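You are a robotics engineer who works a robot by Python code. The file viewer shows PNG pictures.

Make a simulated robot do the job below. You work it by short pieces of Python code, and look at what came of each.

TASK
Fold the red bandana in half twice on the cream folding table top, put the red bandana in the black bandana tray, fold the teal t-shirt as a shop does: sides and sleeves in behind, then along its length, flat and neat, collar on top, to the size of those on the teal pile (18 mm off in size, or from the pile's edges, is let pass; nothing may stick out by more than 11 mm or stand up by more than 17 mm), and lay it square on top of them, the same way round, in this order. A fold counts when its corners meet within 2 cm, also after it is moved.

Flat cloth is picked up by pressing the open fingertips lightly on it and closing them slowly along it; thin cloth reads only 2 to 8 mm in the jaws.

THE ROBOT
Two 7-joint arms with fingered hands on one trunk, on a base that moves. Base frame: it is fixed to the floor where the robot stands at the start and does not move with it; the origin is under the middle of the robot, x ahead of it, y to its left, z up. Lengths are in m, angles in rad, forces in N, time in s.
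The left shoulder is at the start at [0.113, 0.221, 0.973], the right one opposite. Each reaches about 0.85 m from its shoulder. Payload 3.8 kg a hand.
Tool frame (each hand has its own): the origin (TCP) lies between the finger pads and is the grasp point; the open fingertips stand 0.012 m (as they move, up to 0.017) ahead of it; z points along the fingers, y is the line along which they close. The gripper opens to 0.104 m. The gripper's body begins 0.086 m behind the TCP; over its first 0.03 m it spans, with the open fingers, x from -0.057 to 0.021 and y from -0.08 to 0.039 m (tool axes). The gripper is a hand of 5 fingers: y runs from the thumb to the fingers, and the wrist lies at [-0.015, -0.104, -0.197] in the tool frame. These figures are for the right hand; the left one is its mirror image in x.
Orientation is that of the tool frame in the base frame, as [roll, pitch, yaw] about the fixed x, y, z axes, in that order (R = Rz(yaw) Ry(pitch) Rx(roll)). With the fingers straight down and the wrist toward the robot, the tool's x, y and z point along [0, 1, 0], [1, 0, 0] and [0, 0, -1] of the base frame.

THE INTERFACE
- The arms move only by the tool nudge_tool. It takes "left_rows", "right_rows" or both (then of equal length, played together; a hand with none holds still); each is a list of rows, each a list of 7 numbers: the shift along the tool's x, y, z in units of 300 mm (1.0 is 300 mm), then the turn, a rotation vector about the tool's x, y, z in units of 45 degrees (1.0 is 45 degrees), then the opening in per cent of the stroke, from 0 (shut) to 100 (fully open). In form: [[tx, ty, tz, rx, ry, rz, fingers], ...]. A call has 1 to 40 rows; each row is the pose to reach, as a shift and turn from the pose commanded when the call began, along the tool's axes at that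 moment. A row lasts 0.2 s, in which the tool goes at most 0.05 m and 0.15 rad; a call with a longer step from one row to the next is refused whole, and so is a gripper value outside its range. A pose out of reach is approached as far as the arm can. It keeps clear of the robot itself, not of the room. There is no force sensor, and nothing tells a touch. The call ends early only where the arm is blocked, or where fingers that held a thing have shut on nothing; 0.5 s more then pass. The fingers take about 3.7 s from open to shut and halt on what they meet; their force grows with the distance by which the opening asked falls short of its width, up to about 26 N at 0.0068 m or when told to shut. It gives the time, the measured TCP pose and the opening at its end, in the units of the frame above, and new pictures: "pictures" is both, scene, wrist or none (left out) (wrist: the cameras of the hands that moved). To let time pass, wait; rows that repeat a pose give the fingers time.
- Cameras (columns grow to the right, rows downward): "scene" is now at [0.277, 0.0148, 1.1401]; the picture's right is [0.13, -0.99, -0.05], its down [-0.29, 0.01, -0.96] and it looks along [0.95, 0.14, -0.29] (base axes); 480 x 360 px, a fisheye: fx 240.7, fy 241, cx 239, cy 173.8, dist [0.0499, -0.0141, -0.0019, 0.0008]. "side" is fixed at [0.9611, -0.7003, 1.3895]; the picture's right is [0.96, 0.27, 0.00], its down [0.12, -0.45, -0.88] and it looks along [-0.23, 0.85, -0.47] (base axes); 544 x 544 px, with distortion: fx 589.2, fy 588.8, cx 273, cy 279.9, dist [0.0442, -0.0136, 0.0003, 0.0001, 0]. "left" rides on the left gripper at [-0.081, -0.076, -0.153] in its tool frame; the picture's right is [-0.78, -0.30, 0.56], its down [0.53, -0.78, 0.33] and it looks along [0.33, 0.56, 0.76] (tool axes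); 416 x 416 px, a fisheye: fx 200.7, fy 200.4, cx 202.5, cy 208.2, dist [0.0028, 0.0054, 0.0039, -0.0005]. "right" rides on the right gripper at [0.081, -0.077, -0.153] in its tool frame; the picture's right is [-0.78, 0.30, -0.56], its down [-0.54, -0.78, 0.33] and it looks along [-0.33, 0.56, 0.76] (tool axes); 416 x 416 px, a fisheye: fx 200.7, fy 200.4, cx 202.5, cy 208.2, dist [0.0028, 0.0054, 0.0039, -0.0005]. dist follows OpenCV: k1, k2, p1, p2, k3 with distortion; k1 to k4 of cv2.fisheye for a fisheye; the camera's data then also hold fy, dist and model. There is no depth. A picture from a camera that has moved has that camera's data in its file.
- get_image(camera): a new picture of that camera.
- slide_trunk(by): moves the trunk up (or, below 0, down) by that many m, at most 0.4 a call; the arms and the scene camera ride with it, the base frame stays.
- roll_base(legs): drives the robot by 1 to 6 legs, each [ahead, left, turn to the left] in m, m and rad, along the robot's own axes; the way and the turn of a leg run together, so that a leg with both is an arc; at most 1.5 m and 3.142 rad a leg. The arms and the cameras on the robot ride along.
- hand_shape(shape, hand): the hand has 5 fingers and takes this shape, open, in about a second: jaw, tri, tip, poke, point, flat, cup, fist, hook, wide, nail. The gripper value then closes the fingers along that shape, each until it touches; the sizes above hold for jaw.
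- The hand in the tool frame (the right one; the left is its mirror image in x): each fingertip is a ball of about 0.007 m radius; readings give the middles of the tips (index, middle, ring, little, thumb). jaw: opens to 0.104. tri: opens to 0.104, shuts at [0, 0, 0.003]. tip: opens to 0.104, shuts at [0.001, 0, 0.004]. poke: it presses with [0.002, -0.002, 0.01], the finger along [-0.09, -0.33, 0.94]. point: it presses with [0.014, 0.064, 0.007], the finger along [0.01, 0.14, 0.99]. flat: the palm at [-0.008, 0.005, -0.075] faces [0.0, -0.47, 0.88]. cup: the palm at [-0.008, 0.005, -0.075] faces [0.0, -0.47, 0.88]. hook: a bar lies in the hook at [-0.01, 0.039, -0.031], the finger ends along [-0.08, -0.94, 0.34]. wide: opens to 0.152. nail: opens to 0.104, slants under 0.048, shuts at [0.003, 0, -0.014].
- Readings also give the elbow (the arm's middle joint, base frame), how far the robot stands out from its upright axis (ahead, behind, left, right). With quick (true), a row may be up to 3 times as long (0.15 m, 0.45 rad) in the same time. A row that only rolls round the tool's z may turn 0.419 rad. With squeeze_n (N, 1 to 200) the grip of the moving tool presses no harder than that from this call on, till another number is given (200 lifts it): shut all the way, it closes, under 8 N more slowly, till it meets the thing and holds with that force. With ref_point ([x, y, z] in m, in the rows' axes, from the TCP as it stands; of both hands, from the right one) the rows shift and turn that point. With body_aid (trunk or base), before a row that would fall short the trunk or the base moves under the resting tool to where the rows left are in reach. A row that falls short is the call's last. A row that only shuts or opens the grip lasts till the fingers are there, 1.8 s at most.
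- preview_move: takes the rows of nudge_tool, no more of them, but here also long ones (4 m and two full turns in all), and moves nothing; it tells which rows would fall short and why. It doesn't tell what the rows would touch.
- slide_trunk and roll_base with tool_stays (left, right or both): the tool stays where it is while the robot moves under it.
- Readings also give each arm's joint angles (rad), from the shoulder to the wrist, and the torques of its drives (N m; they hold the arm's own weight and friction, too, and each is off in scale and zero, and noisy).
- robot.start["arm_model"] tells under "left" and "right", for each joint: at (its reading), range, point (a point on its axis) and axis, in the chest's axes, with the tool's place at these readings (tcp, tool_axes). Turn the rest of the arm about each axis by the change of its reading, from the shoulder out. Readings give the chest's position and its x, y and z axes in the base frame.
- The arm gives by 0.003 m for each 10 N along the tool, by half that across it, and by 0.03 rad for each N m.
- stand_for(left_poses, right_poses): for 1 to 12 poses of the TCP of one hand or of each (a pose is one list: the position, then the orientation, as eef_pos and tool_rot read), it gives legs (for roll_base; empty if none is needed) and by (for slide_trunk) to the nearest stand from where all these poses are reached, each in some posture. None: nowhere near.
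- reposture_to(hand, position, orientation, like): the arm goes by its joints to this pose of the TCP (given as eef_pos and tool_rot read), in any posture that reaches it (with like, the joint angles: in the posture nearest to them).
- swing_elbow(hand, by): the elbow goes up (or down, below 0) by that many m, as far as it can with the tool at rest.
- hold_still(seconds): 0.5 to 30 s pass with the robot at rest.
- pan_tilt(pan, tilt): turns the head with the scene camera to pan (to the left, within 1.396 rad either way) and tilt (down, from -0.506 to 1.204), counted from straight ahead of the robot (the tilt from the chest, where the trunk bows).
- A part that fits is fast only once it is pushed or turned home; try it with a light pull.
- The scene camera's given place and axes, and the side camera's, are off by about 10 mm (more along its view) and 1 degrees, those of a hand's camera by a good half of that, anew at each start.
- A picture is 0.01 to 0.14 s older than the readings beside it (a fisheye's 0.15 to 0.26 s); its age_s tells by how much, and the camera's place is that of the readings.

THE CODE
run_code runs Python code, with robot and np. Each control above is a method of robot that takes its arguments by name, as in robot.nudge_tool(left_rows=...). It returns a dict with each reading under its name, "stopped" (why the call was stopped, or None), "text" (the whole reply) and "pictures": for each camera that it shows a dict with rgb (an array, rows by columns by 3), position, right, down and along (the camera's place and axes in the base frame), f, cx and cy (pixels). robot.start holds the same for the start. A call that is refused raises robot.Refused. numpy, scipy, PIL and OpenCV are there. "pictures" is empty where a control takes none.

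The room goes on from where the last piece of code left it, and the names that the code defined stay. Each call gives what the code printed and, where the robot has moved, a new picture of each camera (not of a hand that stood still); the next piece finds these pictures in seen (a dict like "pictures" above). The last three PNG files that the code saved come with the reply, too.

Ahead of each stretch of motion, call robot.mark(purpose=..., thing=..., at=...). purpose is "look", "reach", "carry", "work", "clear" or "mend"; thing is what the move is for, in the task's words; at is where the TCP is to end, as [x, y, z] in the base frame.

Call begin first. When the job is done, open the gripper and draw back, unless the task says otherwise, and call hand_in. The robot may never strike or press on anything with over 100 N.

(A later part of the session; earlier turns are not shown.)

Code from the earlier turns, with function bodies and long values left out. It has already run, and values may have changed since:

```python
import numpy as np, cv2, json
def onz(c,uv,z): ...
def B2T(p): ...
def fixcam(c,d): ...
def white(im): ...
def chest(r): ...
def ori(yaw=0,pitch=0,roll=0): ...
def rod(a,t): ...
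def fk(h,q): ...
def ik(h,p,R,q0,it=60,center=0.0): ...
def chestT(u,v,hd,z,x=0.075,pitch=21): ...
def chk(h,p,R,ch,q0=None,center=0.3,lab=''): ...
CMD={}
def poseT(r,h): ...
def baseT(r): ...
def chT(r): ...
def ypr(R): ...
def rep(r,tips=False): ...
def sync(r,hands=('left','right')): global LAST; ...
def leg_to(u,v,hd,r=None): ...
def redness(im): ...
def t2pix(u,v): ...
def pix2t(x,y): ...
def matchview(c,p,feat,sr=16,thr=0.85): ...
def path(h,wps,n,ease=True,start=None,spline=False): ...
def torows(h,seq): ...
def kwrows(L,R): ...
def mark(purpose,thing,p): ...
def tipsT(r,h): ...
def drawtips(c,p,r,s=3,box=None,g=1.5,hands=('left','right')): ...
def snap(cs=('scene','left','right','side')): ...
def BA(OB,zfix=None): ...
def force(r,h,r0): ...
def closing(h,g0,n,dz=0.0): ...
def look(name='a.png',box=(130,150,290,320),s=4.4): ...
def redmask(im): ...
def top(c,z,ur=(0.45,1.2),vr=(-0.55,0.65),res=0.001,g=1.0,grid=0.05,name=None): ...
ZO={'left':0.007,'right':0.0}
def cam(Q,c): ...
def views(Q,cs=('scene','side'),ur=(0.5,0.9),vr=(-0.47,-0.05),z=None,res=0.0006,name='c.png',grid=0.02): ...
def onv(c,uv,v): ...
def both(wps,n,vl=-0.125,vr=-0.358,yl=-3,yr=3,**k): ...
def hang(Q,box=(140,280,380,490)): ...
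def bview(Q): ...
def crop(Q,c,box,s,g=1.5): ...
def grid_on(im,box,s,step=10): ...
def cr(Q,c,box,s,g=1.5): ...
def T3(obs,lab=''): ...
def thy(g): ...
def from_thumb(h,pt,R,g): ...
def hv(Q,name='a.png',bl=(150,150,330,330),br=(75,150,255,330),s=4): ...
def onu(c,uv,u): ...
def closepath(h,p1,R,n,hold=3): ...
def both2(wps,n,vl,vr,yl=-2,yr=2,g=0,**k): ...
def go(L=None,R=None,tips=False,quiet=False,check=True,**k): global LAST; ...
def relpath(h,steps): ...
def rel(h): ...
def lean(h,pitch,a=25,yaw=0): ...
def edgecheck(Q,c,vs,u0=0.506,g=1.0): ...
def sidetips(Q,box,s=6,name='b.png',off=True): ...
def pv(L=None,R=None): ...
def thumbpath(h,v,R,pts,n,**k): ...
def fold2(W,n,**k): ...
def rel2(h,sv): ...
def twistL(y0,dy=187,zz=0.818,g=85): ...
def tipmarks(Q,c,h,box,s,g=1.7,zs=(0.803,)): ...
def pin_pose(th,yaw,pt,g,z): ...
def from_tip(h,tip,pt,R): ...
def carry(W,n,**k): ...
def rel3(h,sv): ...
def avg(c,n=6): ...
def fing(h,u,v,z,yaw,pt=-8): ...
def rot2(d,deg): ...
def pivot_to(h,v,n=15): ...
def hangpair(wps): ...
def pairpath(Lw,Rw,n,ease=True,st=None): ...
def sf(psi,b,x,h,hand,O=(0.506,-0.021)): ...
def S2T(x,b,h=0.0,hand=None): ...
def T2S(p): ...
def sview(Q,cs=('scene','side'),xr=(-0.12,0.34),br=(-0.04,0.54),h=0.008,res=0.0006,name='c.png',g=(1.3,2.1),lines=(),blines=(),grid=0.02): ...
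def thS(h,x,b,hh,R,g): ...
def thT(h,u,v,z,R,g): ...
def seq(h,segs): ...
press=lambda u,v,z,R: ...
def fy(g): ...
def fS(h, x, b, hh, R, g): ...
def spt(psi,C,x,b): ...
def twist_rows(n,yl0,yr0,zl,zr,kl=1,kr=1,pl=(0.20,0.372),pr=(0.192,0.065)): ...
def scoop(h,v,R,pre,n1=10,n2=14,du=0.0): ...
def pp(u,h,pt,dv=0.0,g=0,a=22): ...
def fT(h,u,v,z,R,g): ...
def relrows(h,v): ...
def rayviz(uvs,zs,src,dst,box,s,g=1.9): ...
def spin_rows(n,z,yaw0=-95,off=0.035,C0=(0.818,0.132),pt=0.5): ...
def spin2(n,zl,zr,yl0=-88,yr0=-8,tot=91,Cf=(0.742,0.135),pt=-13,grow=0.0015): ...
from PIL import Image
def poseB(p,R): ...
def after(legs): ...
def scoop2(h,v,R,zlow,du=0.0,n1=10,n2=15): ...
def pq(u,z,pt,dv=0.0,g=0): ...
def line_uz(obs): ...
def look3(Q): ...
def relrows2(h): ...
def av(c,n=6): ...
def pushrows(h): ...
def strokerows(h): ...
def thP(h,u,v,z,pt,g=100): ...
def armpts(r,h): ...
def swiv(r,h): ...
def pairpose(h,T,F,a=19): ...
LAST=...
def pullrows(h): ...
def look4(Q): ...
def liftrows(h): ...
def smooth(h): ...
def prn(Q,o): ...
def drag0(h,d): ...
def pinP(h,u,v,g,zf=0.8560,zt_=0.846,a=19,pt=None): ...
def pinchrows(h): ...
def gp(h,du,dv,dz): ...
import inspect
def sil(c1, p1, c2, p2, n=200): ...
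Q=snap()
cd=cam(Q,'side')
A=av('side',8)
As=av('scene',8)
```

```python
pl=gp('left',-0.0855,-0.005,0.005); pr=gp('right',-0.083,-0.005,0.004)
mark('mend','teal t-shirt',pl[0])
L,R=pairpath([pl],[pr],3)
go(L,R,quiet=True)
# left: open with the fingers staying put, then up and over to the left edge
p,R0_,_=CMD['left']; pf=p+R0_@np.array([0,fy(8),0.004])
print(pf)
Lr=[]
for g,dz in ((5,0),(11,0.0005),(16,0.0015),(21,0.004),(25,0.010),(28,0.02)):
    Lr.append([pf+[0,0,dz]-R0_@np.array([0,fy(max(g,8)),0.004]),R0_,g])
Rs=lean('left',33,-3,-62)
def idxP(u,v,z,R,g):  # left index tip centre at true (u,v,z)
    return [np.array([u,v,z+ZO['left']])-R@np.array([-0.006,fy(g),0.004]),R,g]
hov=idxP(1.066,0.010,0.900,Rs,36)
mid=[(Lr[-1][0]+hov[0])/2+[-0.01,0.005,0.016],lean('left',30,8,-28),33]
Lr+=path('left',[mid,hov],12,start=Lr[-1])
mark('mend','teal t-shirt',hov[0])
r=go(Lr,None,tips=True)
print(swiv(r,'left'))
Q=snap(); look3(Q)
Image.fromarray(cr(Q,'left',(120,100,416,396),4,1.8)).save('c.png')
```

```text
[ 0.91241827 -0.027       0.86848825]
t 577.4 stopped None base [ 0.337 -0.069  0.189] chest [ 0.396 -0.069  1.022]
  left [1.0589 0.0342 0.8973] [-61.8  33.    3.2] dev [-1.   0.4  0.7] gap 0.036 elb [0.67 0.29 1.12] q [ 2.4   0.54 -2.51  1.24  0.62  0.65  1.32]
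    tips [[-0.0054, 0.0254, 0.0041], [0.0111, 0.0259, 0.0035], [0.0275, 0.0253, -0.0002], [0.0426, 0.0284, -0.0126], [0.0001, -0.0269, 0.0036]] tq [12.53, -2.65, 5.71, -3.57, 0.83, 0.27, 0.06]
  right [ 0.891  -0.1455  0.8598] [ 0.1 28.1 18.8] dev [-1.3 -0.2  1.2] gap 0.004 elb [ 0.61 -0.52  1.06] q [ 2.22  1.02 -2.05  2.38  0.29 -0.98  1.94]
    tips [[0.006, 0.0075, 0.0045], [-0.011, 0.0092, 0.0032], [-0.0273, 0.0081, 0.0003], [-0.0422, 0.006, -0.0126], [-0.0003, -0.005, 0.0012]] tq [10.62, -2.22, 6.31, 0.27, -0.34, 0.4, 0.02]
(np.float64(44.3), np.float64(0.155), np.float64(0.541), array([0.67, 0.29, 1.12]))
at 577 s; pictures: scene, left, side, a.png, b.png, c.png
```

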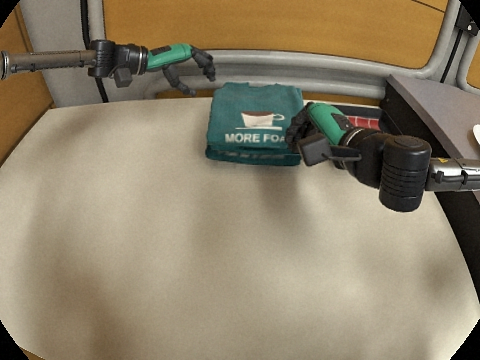

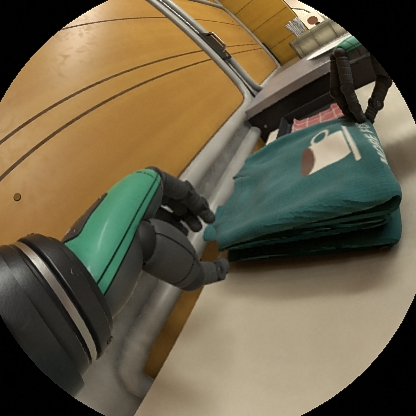

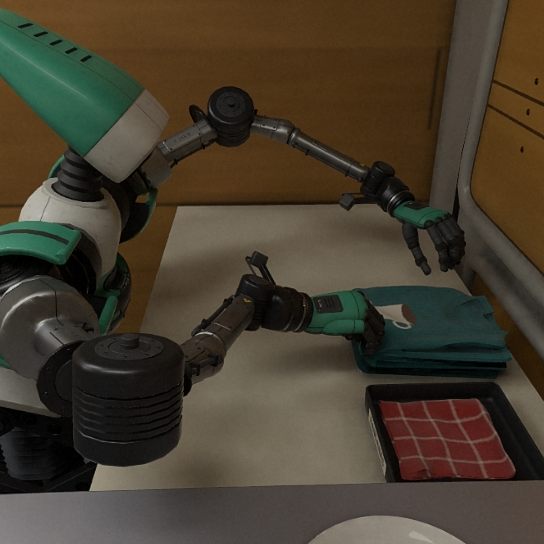

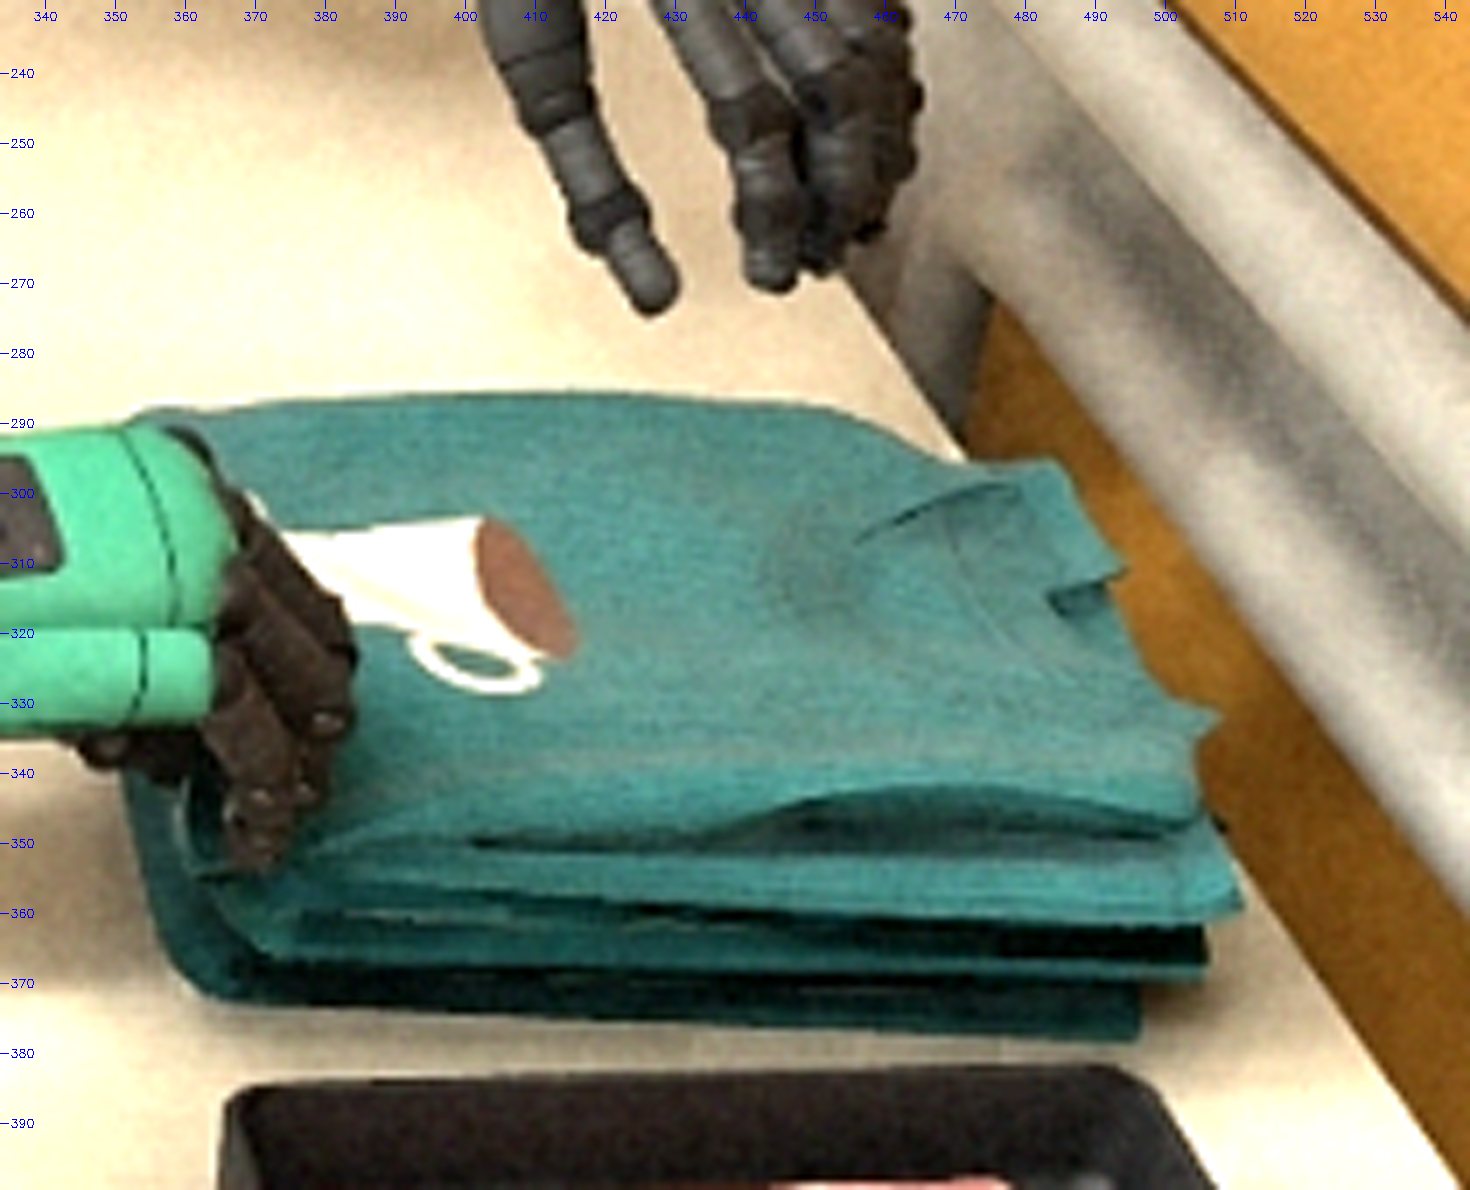

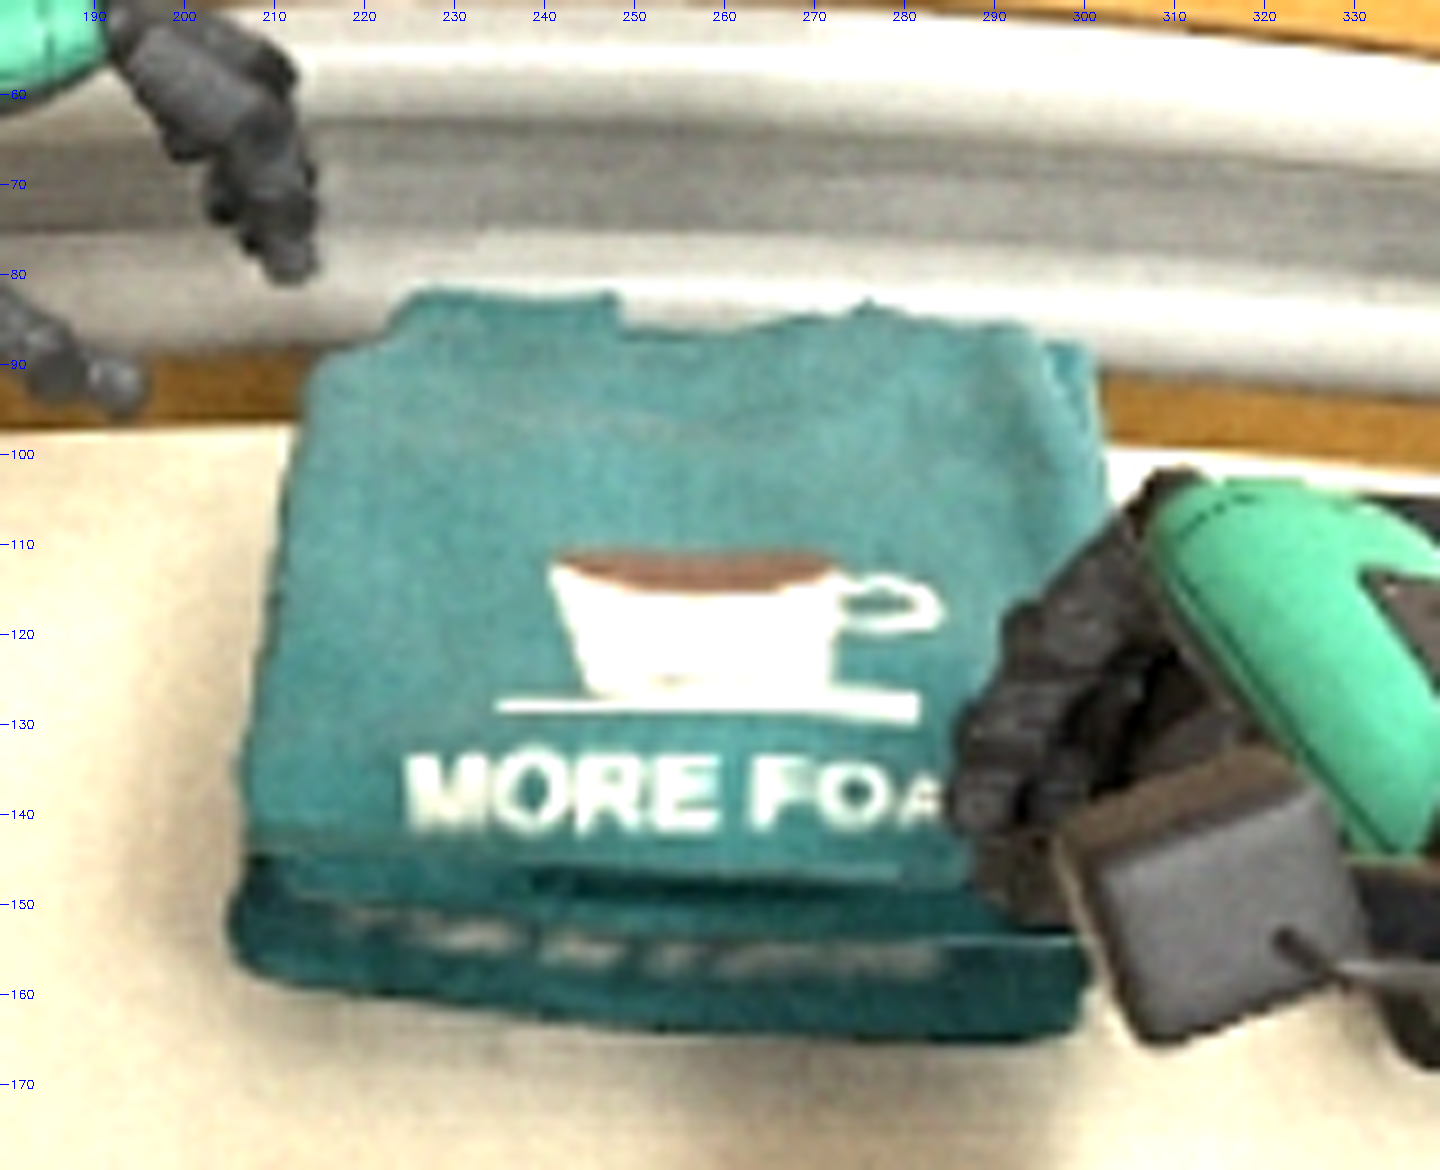

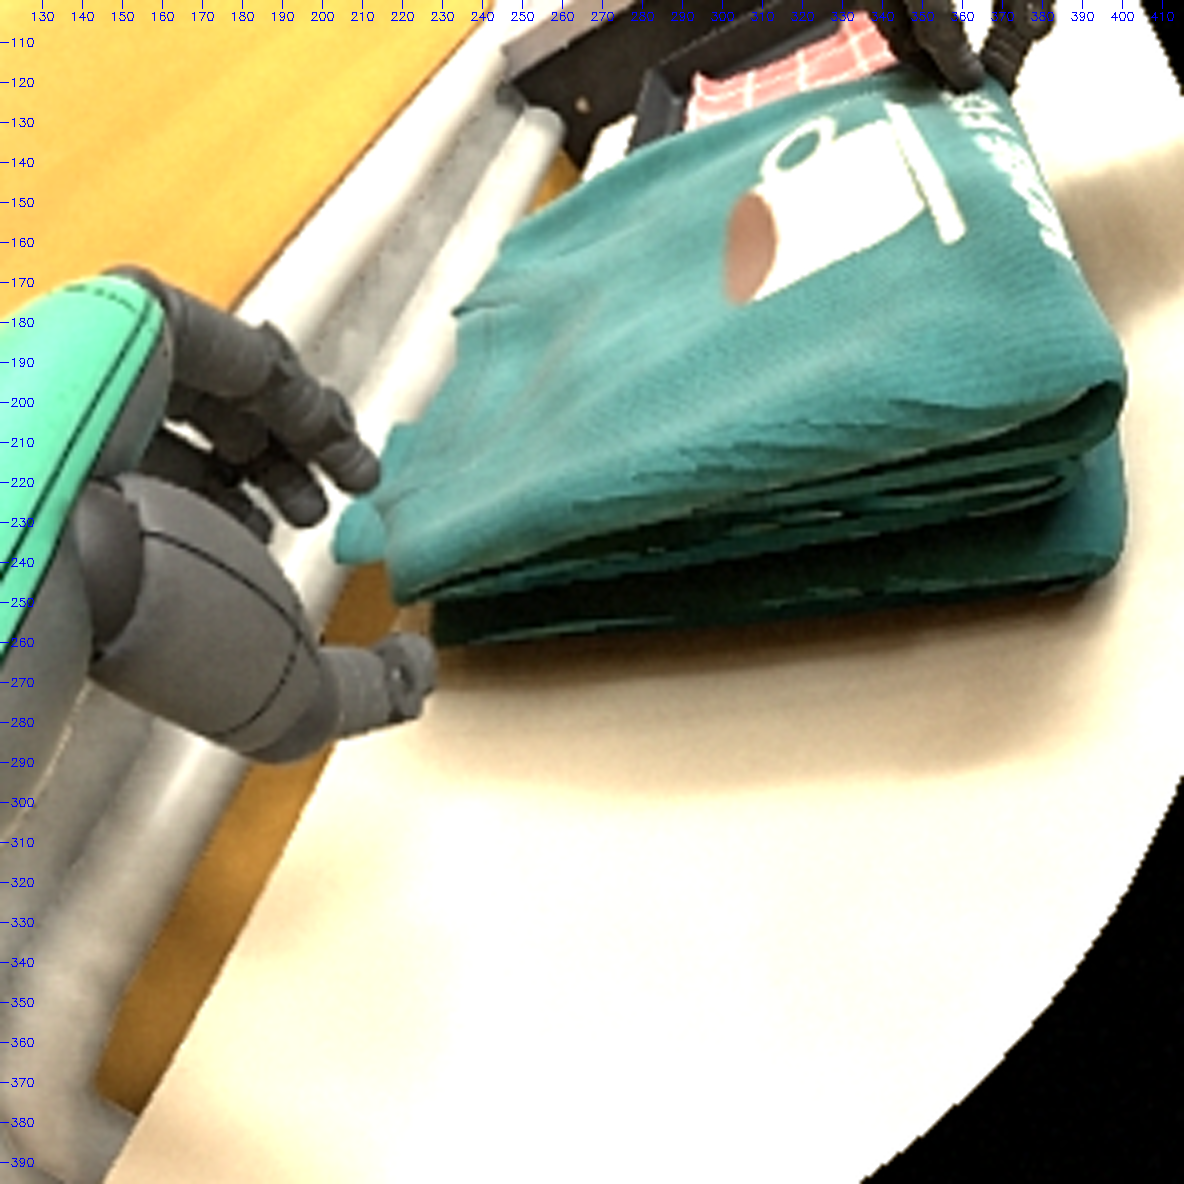

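```python
Al=av('left',8)
Image.fromarray(cr({'left':{'rgb':Al}},'left',(195,170,410,275),7,2.6)).save('a.png')
print(tipsT(LAST,'left').round(4))
o=prn(Q,dict(idx=dict(s=(211.5,78.3),d=(444,268),l=(211,218.5)),th=dict(s=(192.5,92.7),d=(426.5,270.5),l=(224,264)),
  idx2=dict(s=(211.5,78.3),d=(444,268)),th2=dict(s=(192.5,92.7),d=(426.5,270.5)),
  A=dict(s=(248,82.5),d=(494.5,311),l=(217.5,205.5)),B=dict(s=(225.5,82),d=(484.5,295.7),l=(204,230)),Bl=dict(s=(222,87),l=(203.5,240)),
  sh=dict(s=(214,91),l=(218.5,249.5)),tipR=dict(s=(276,83),d=(508,332),l=(232.5,178)),cupL=dict(s=(241,112),d=(402.5,303.7),l=(305,175)),cupR=dict(s=(272.5,112.5),d=(415,323.5),l=(308,147))))
cl=cam(Q,'left'); cs=cam(Q,'scene'); cd=cam(Q,'side')
Ls=[(214.5,90),(213,98),(210.5,106),(209.5,116),(207.5,126),(206,136),(207,144)]
print('lower rim of top half'); sil(cl,[(220,250),(240,244),(260,237.5),(280,231.5),(300,226),(340,215),(380,201)],cs,Ls)
print('middle of rim'); sil(cl,[(220,247),(240,240),(260,233),(280,226),(300,220),(340,209),(380,198)],cs,Ls)
```

```text
[[1.0655 0.0109 0.9074]
 [1.0798 0.019  0.909 ]
 [1.0926 0.0293 0.9125]
 [1.1031 0.0401 0.9253]
 [1.0494 0.0525 0.8796]]
idx [1.0631 0.0124 0.9002] [array([ 0.7, -0.1]), array([-1.1,  0.6]), array([-2.3,  0.7])]
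th [1.0442 0.0529 0.8758] [array([ 1.5, -0.6]), array([-1.4,  0.1]), array([-1.9,  2.9])]
idx2 [1.0656 0.0145 0.8996] [array([-0.1, -0.3]), array([-0.1,  0.3])]
th2 [1.0482 0.0575 0.8729] [array([-0.1, -0.3]), array([-0.1,  0.3])]
A [ 1.1338 -0.0702  0.8587] [array([ 0.6, -1. ]), array([-0.5, -0.3]), array([1. , 1.5])]
B [ 1.1334 -0.0163  0.8597] [array([ 1.9, -0.9]), array([-1.4, -0.7]), array([-0.2,  3.2])]
Bl [ 1.1242 -0.0033  0.8537] [array([ 0.2, -2.2]), array([3.5, 2.3])]
sh [1.0902 0.0138 0.8544] [array([ 0.1, -0.3]), array([0.4, 0.3])]
tipR [ 1.1308 -0.1398  0.8602] [array([ 0.1, -0.8]), array([ 0.1, -0.1]), array([1.1, 0.6])]
cupL [ 0.9794 -0.0532  0.8659] [array([ 0.2, -1.1]), array([ 0.9, -0.3]), array([3.2, 1.2])]
cupR [ 0.9821 -0.1178  0.8644] [array([ 0.5, -1. ]), array([-1.1,  0.2]), array([0.1, 1.3])]
lower rim of top half
(220, 250) [1.0894 0.0134 0.8535] 0.1
(240, 244) [1.0563 0.0117 0.8565] 0.1
(260, 237.5) [1.0275 0.0115 0.8605] 0.1
(280, 231.5) [1.0033 0.012  0.8635] 0.1
(300, 226) [0.9837 0.0107 0.8635] 0.1
(340, 215) [0.9483 0.0095 0.8635] 0.0
(380, 201) [0.9154 0.0087 0.8655] 0.1
middle of rim
(220, 247) [1.0863 0.0123 0.8575] 0.0
(240, 240) [1.0529 0.0107 0.8615] 0.1
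(260, 233) [1.025 0.01  0.865] 0.1
(280, 226) [1.0009 0.0104 0.8685] 0.1
(300, 220) [0.9813 0.0095 0.869 ] 0.1
(340, 209) [0.9467 0.0085 0.8685] 0.1
(380, 198) [0.9148 0.0079 0.8675] 0.1
at 577 s; pictures: a.png
```

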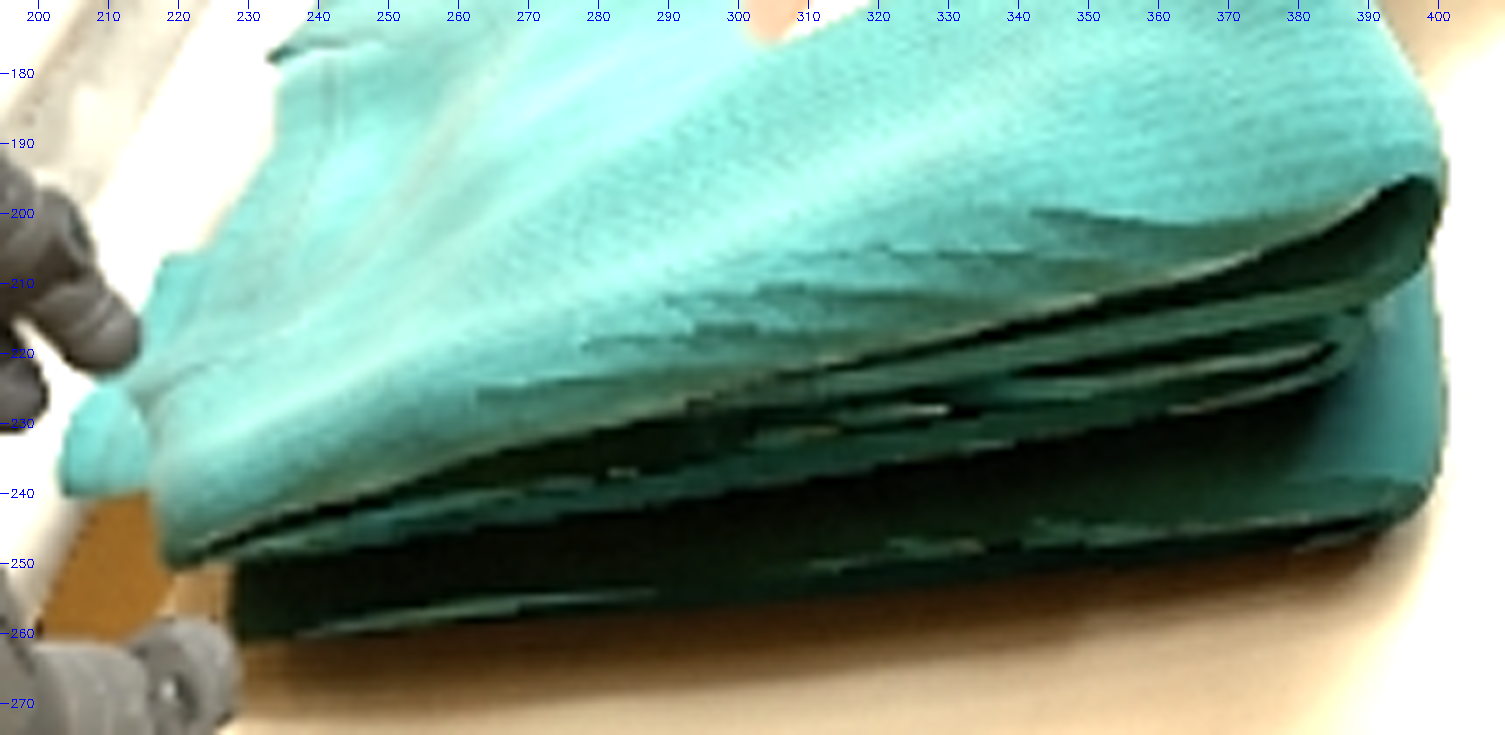

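```python
OFF=np.array([0,-0.0045,0.007])
Rs=lean('left',49,-3,-62)
def thL(u,v,z,g,R=None):
    R=Rs if R is None else R
    return [np.array([u,v,z])+OFF-R@np.array([0,-0.008-0.052*g/100,0.003]),R,g]
w1=thL(1.054,0.034,0.847,33); w2=thL(1.060,0.011,0.846,30)
Lr=path('left',[w1,w2],8)
mark('mend','teal t-shirt',w2[0])
r=go(Lr,None)
print((tipsT(r,'left')-OFF).round(4))
Q=snap()
def look5(Q):
    Image.fromarray(cr(Q,'side',(334,230,544,400),7,2.8)).save('a.png')
    Image.fromarray(cr(Q,'scene',(170,55,330,175),9,1.6)).save('b.png')
    Image.fromarray(cr(Q,'left',(170,130,410,310),6,2.4)).save('c.png')
look5(Q)
```

```text
t 579.5 stopped None base [ 0.337 -0.069  0.189] chest [ 0.395 -0.069  1.024]
  left [ 1.0653 -0.0048  0.8733] [-61.7  48.8   2.8] dev [-0.8  0.5  0.5] gap 0.0307 elb [0.68 0.31 1.03] q [ 2.03  0.65 -2.09  1.22  0.69  0.61  1.  ]
  right [ 0.8909 -0.1452  0.8597] [ 0.2 28.  18.8] dev [-1.4  0.1  1.1] gap 0.004 elb [ 0.61 -0.52  1.06] q [ 2.22  1.02 -2.05  2.37  0.28 -0.98  1.94]
[[ 1.0690e+00 -1.9600e-02  8.8110e-01]
 [ 1.0832e+00 -1.0300e-02  8.8210e-01]
 [ 1.0969e+00 -8.0000e-04  8.8540e-01]
 [ 1.1051e+00  1.4600e-02  8.9450e-01]
 [ 1.0605e+00  1.2200e-02  8.4630e-01]]
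at 580 s; pictures: scene, left, side, a.png, b.png, c.png
```

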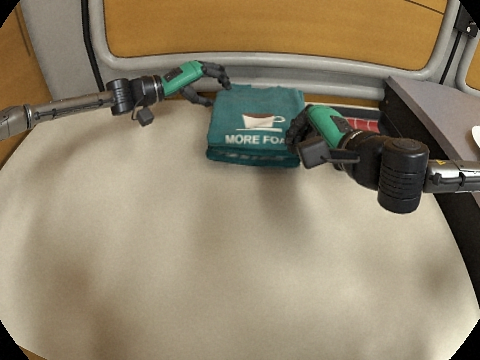

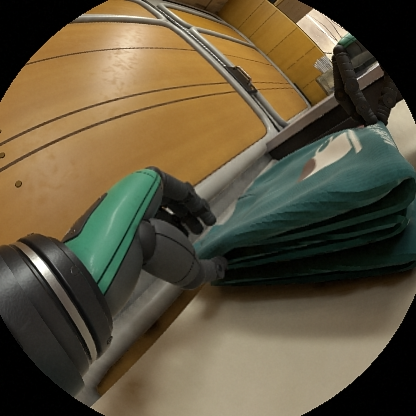

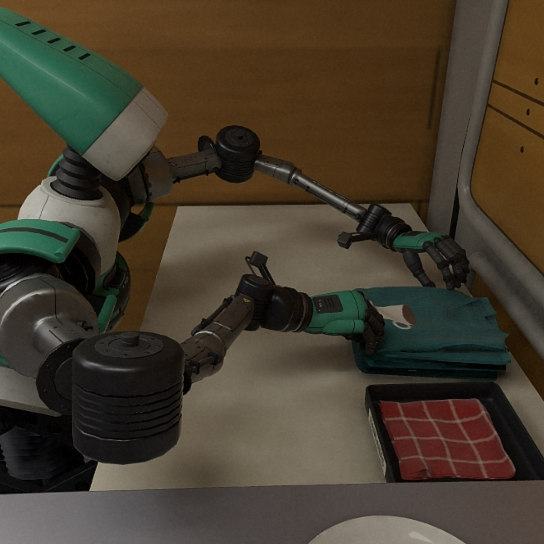

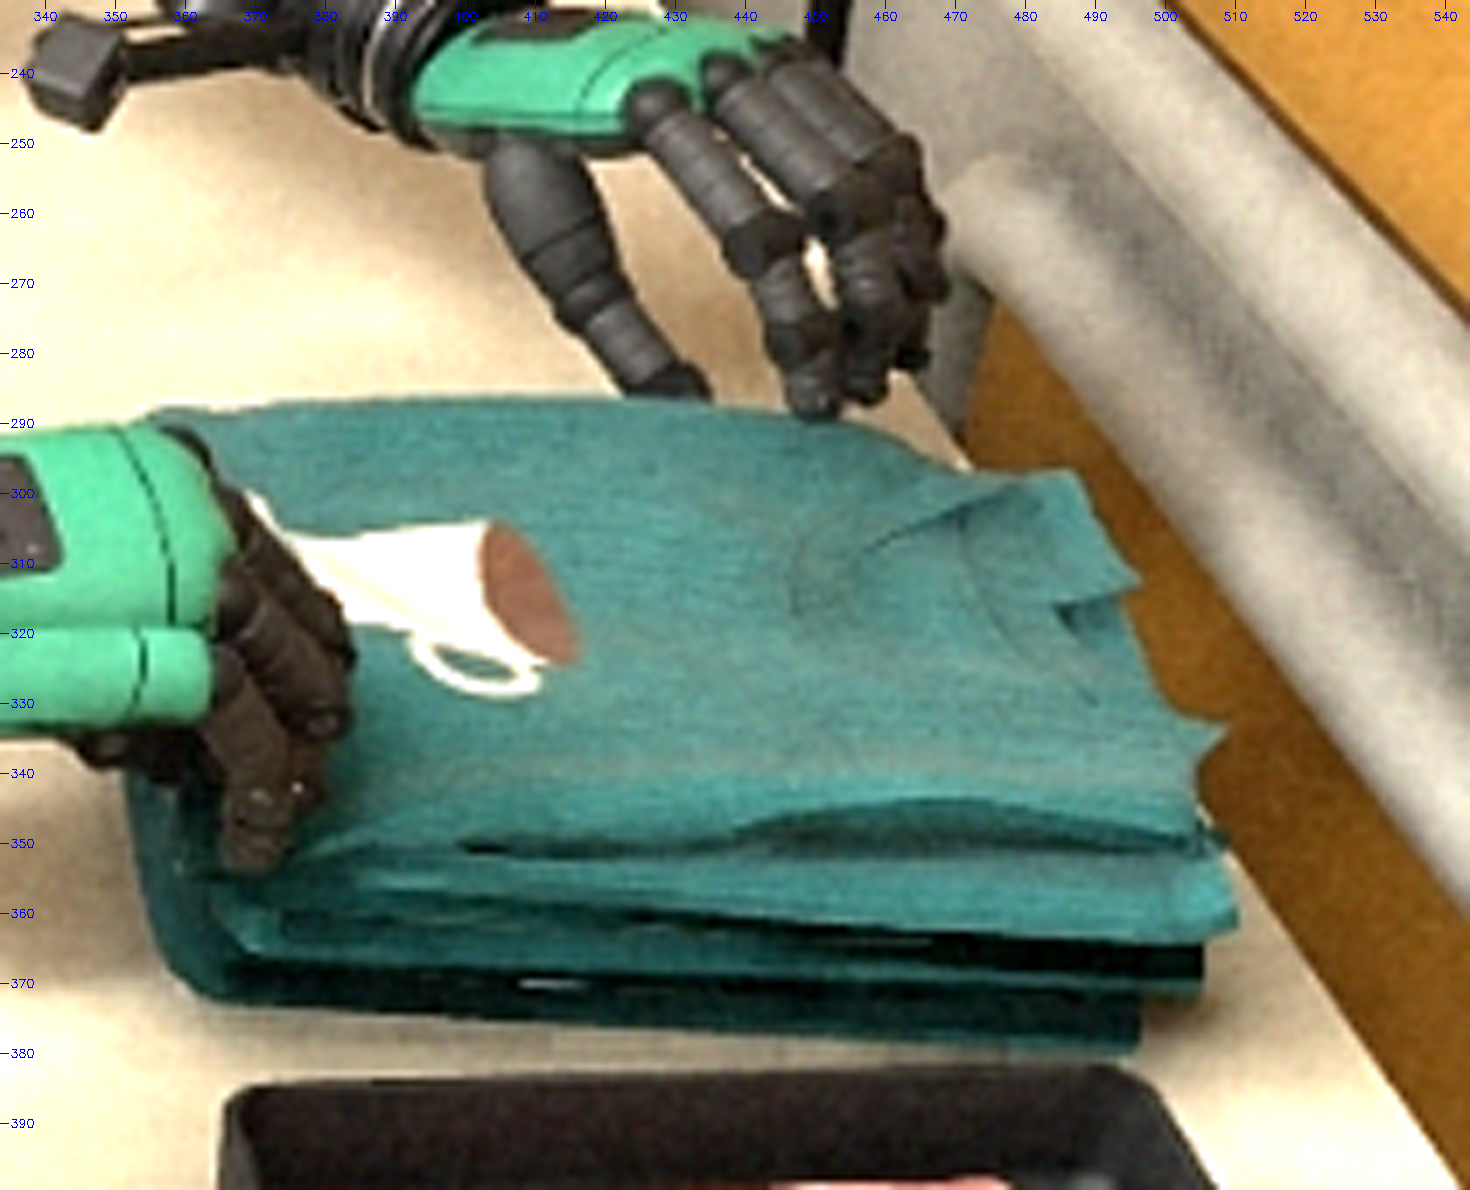

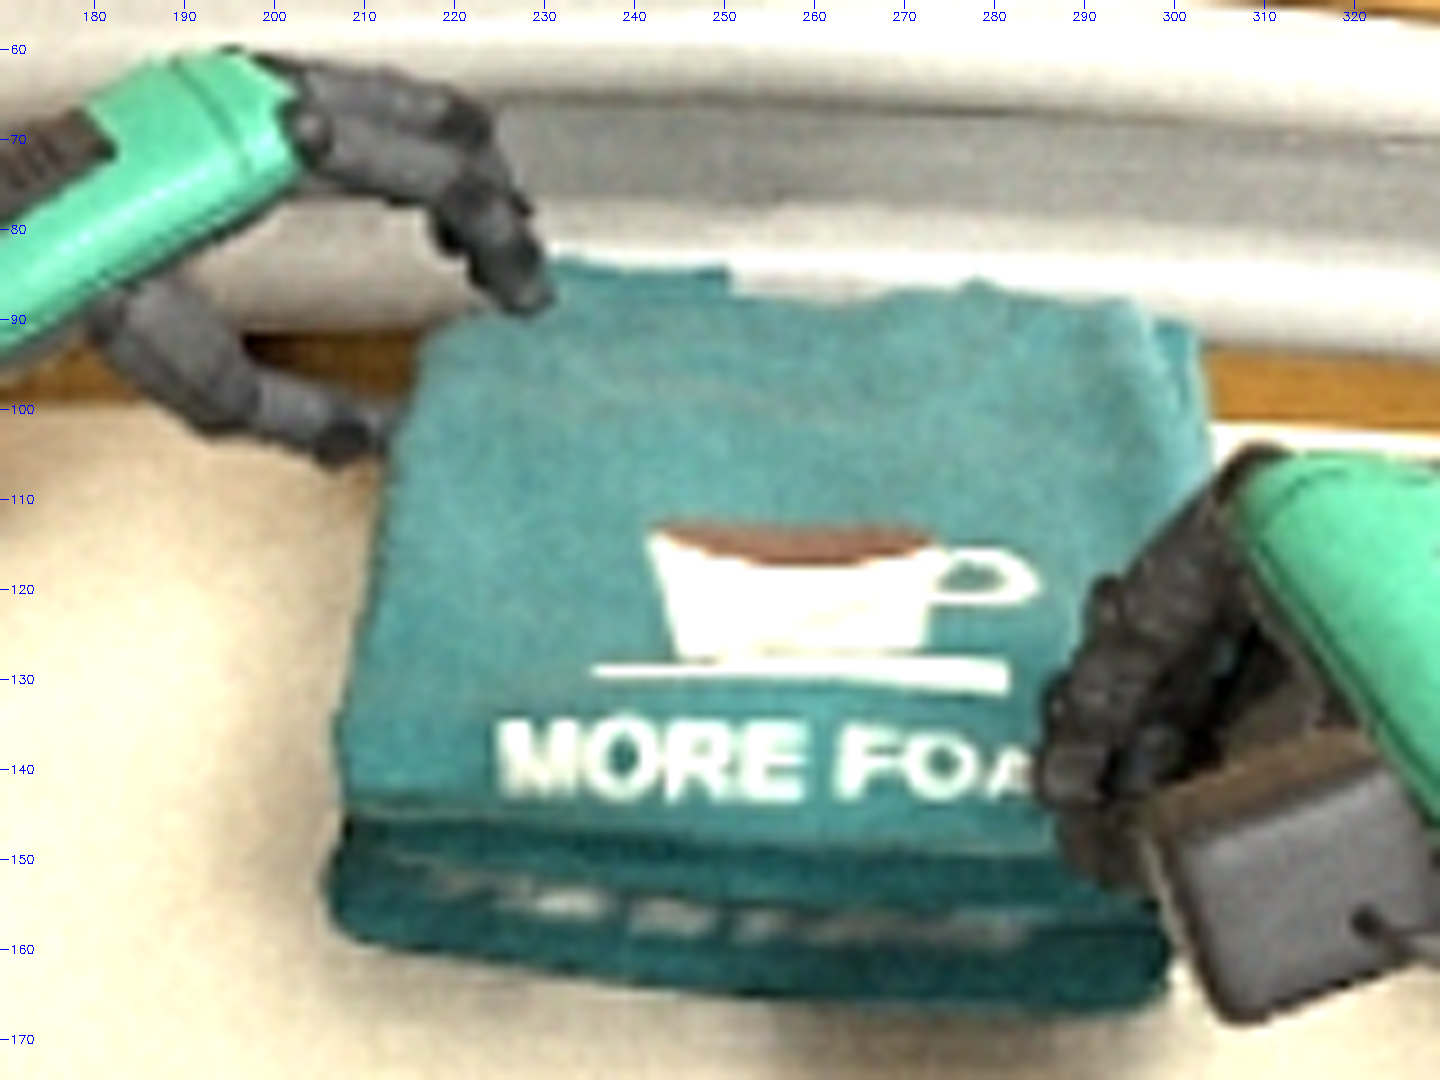

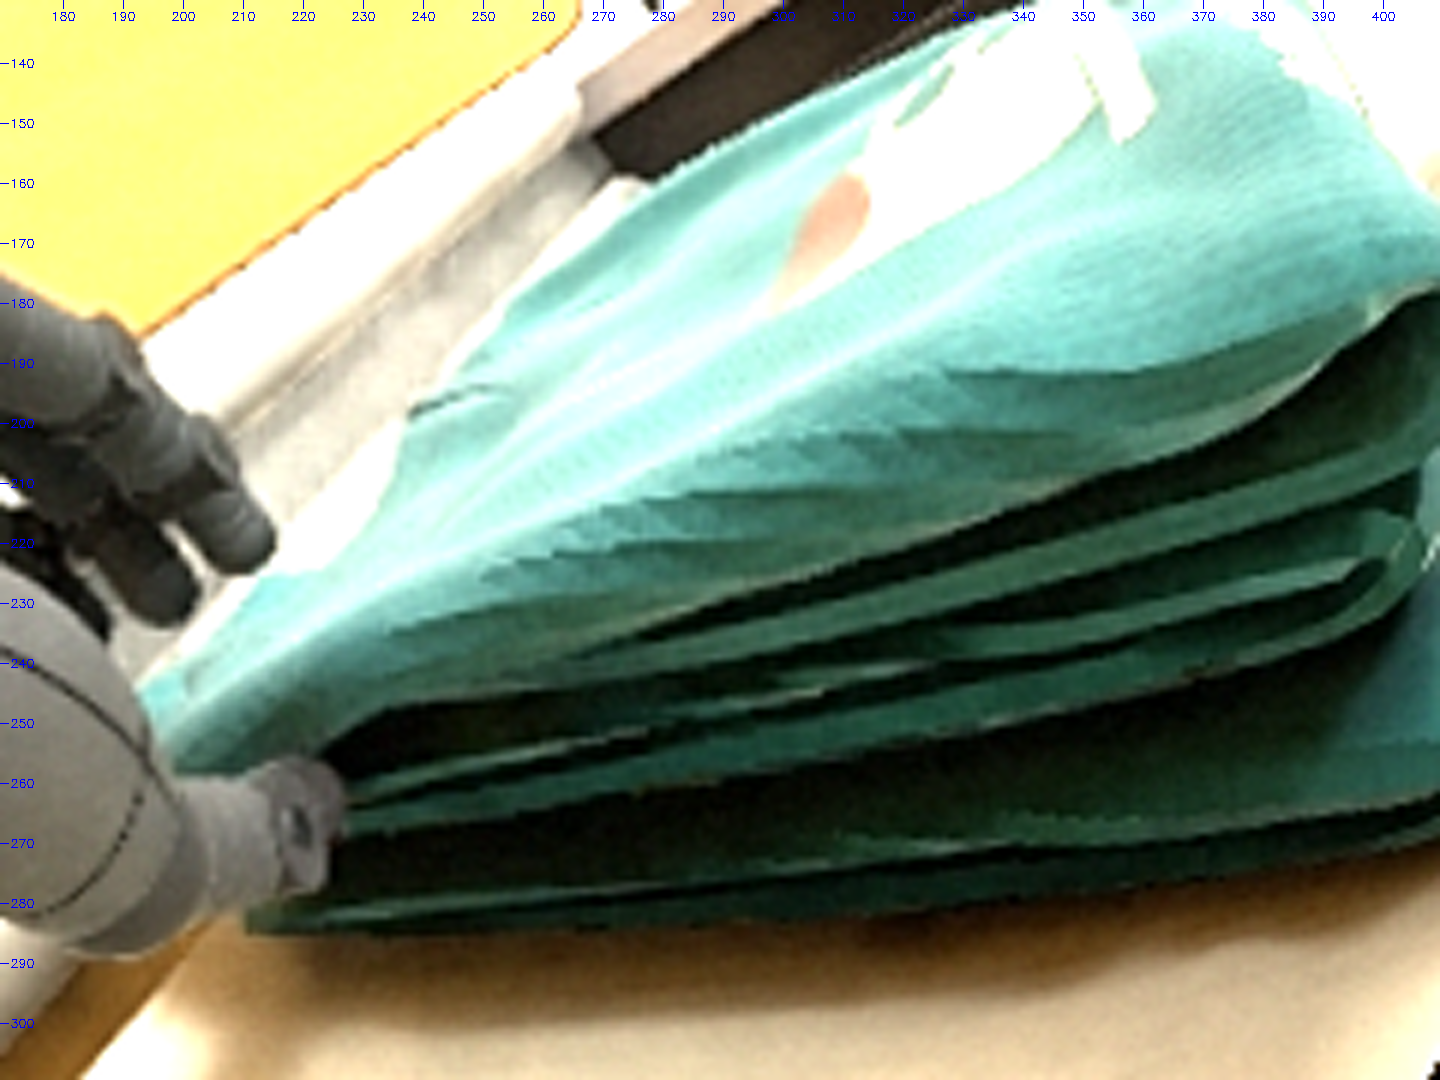

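```python
Lr=[thL(1.060,0.0112,0.849,26),thL(1.060,0.0105,0.8525,21),thL(1.060,0.009,0.855,16),thL(1.060,0.007,0.8565,11),thL(1.060,0.0055,0.8575,6),thL(1.060,0.005,0.858,2)]
Lr.append([Lr[-1][0],Rs,0]); Lr.append([Lr[-1][0],Rs,0])
mark('mend','teal t-shirt',Lr[-1][0])
r=go(Lr,None,tips=True)
print((tipsT(r,'left')-OFF).round(4))
Q=snap(); look5(Q)
```

```text
t 581.9 stopped None base [ 0.337 -0.069  0.189] chest [ 0.395 -0.069  1.024]
  left [ 1.0608 -0.0025  0.8741] [-61.6  48.9   2.8] dev [-0.8  0.3  0.3] gap 0.0037 elb [0.68 0.31 1.03] q [ 2.04  0.67 -2.09  1.25  0.69  0.6   0.99]
    tips [[-0.0047, 0.0097, 0.0041], [0.011, 0.0085, 0.0044], [0.028, 0.0047, 0.001], [0.0431, 0.0053, -0.0122], [0.0004, -0.0071, 0.002]] tq [13.09, -0.97, 6.79, -1.4, 0.65, 0.57, 0.0]
  right [ 0.891  -0.1454  0.8598] [ 0.2 28.1 18.8] dev [-1.3 -0.1  1.2] gap 0.004 elb [ 0.61 -0.52  1.06] q [ 2.22  1.02 -2.05  2.37  0.29 -0.98  1.94]
    tips [[0.006, 0.0075, 0.0045], [-0.0112, 0.0087, 0.003], [-0.0267, 0.008, -0.0014], [-0.0422, 0.006, -0.0126], [-0.0003, -0.005, 0.0012]] tq [11.32, -1.36, 6.67, 0.17, -0.34, 0.2, -0.03]
[[ 1.0615e+00 -8.6000e-03  8.7160e-01]
 [ 1.0747e+00 -1.0000e-04  8.7100e-01]
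 [ 1.0868e+00  1.2900e-02  8.7090e-01]
 [ 1.0947e+00  2.8600e-02  8.8050e-01]
 [ 1.0598e+00  5.1000e-03  8.6050e-01]]
at 582 s; pictures: scene, left, side, a.png, b.png, c.png
```

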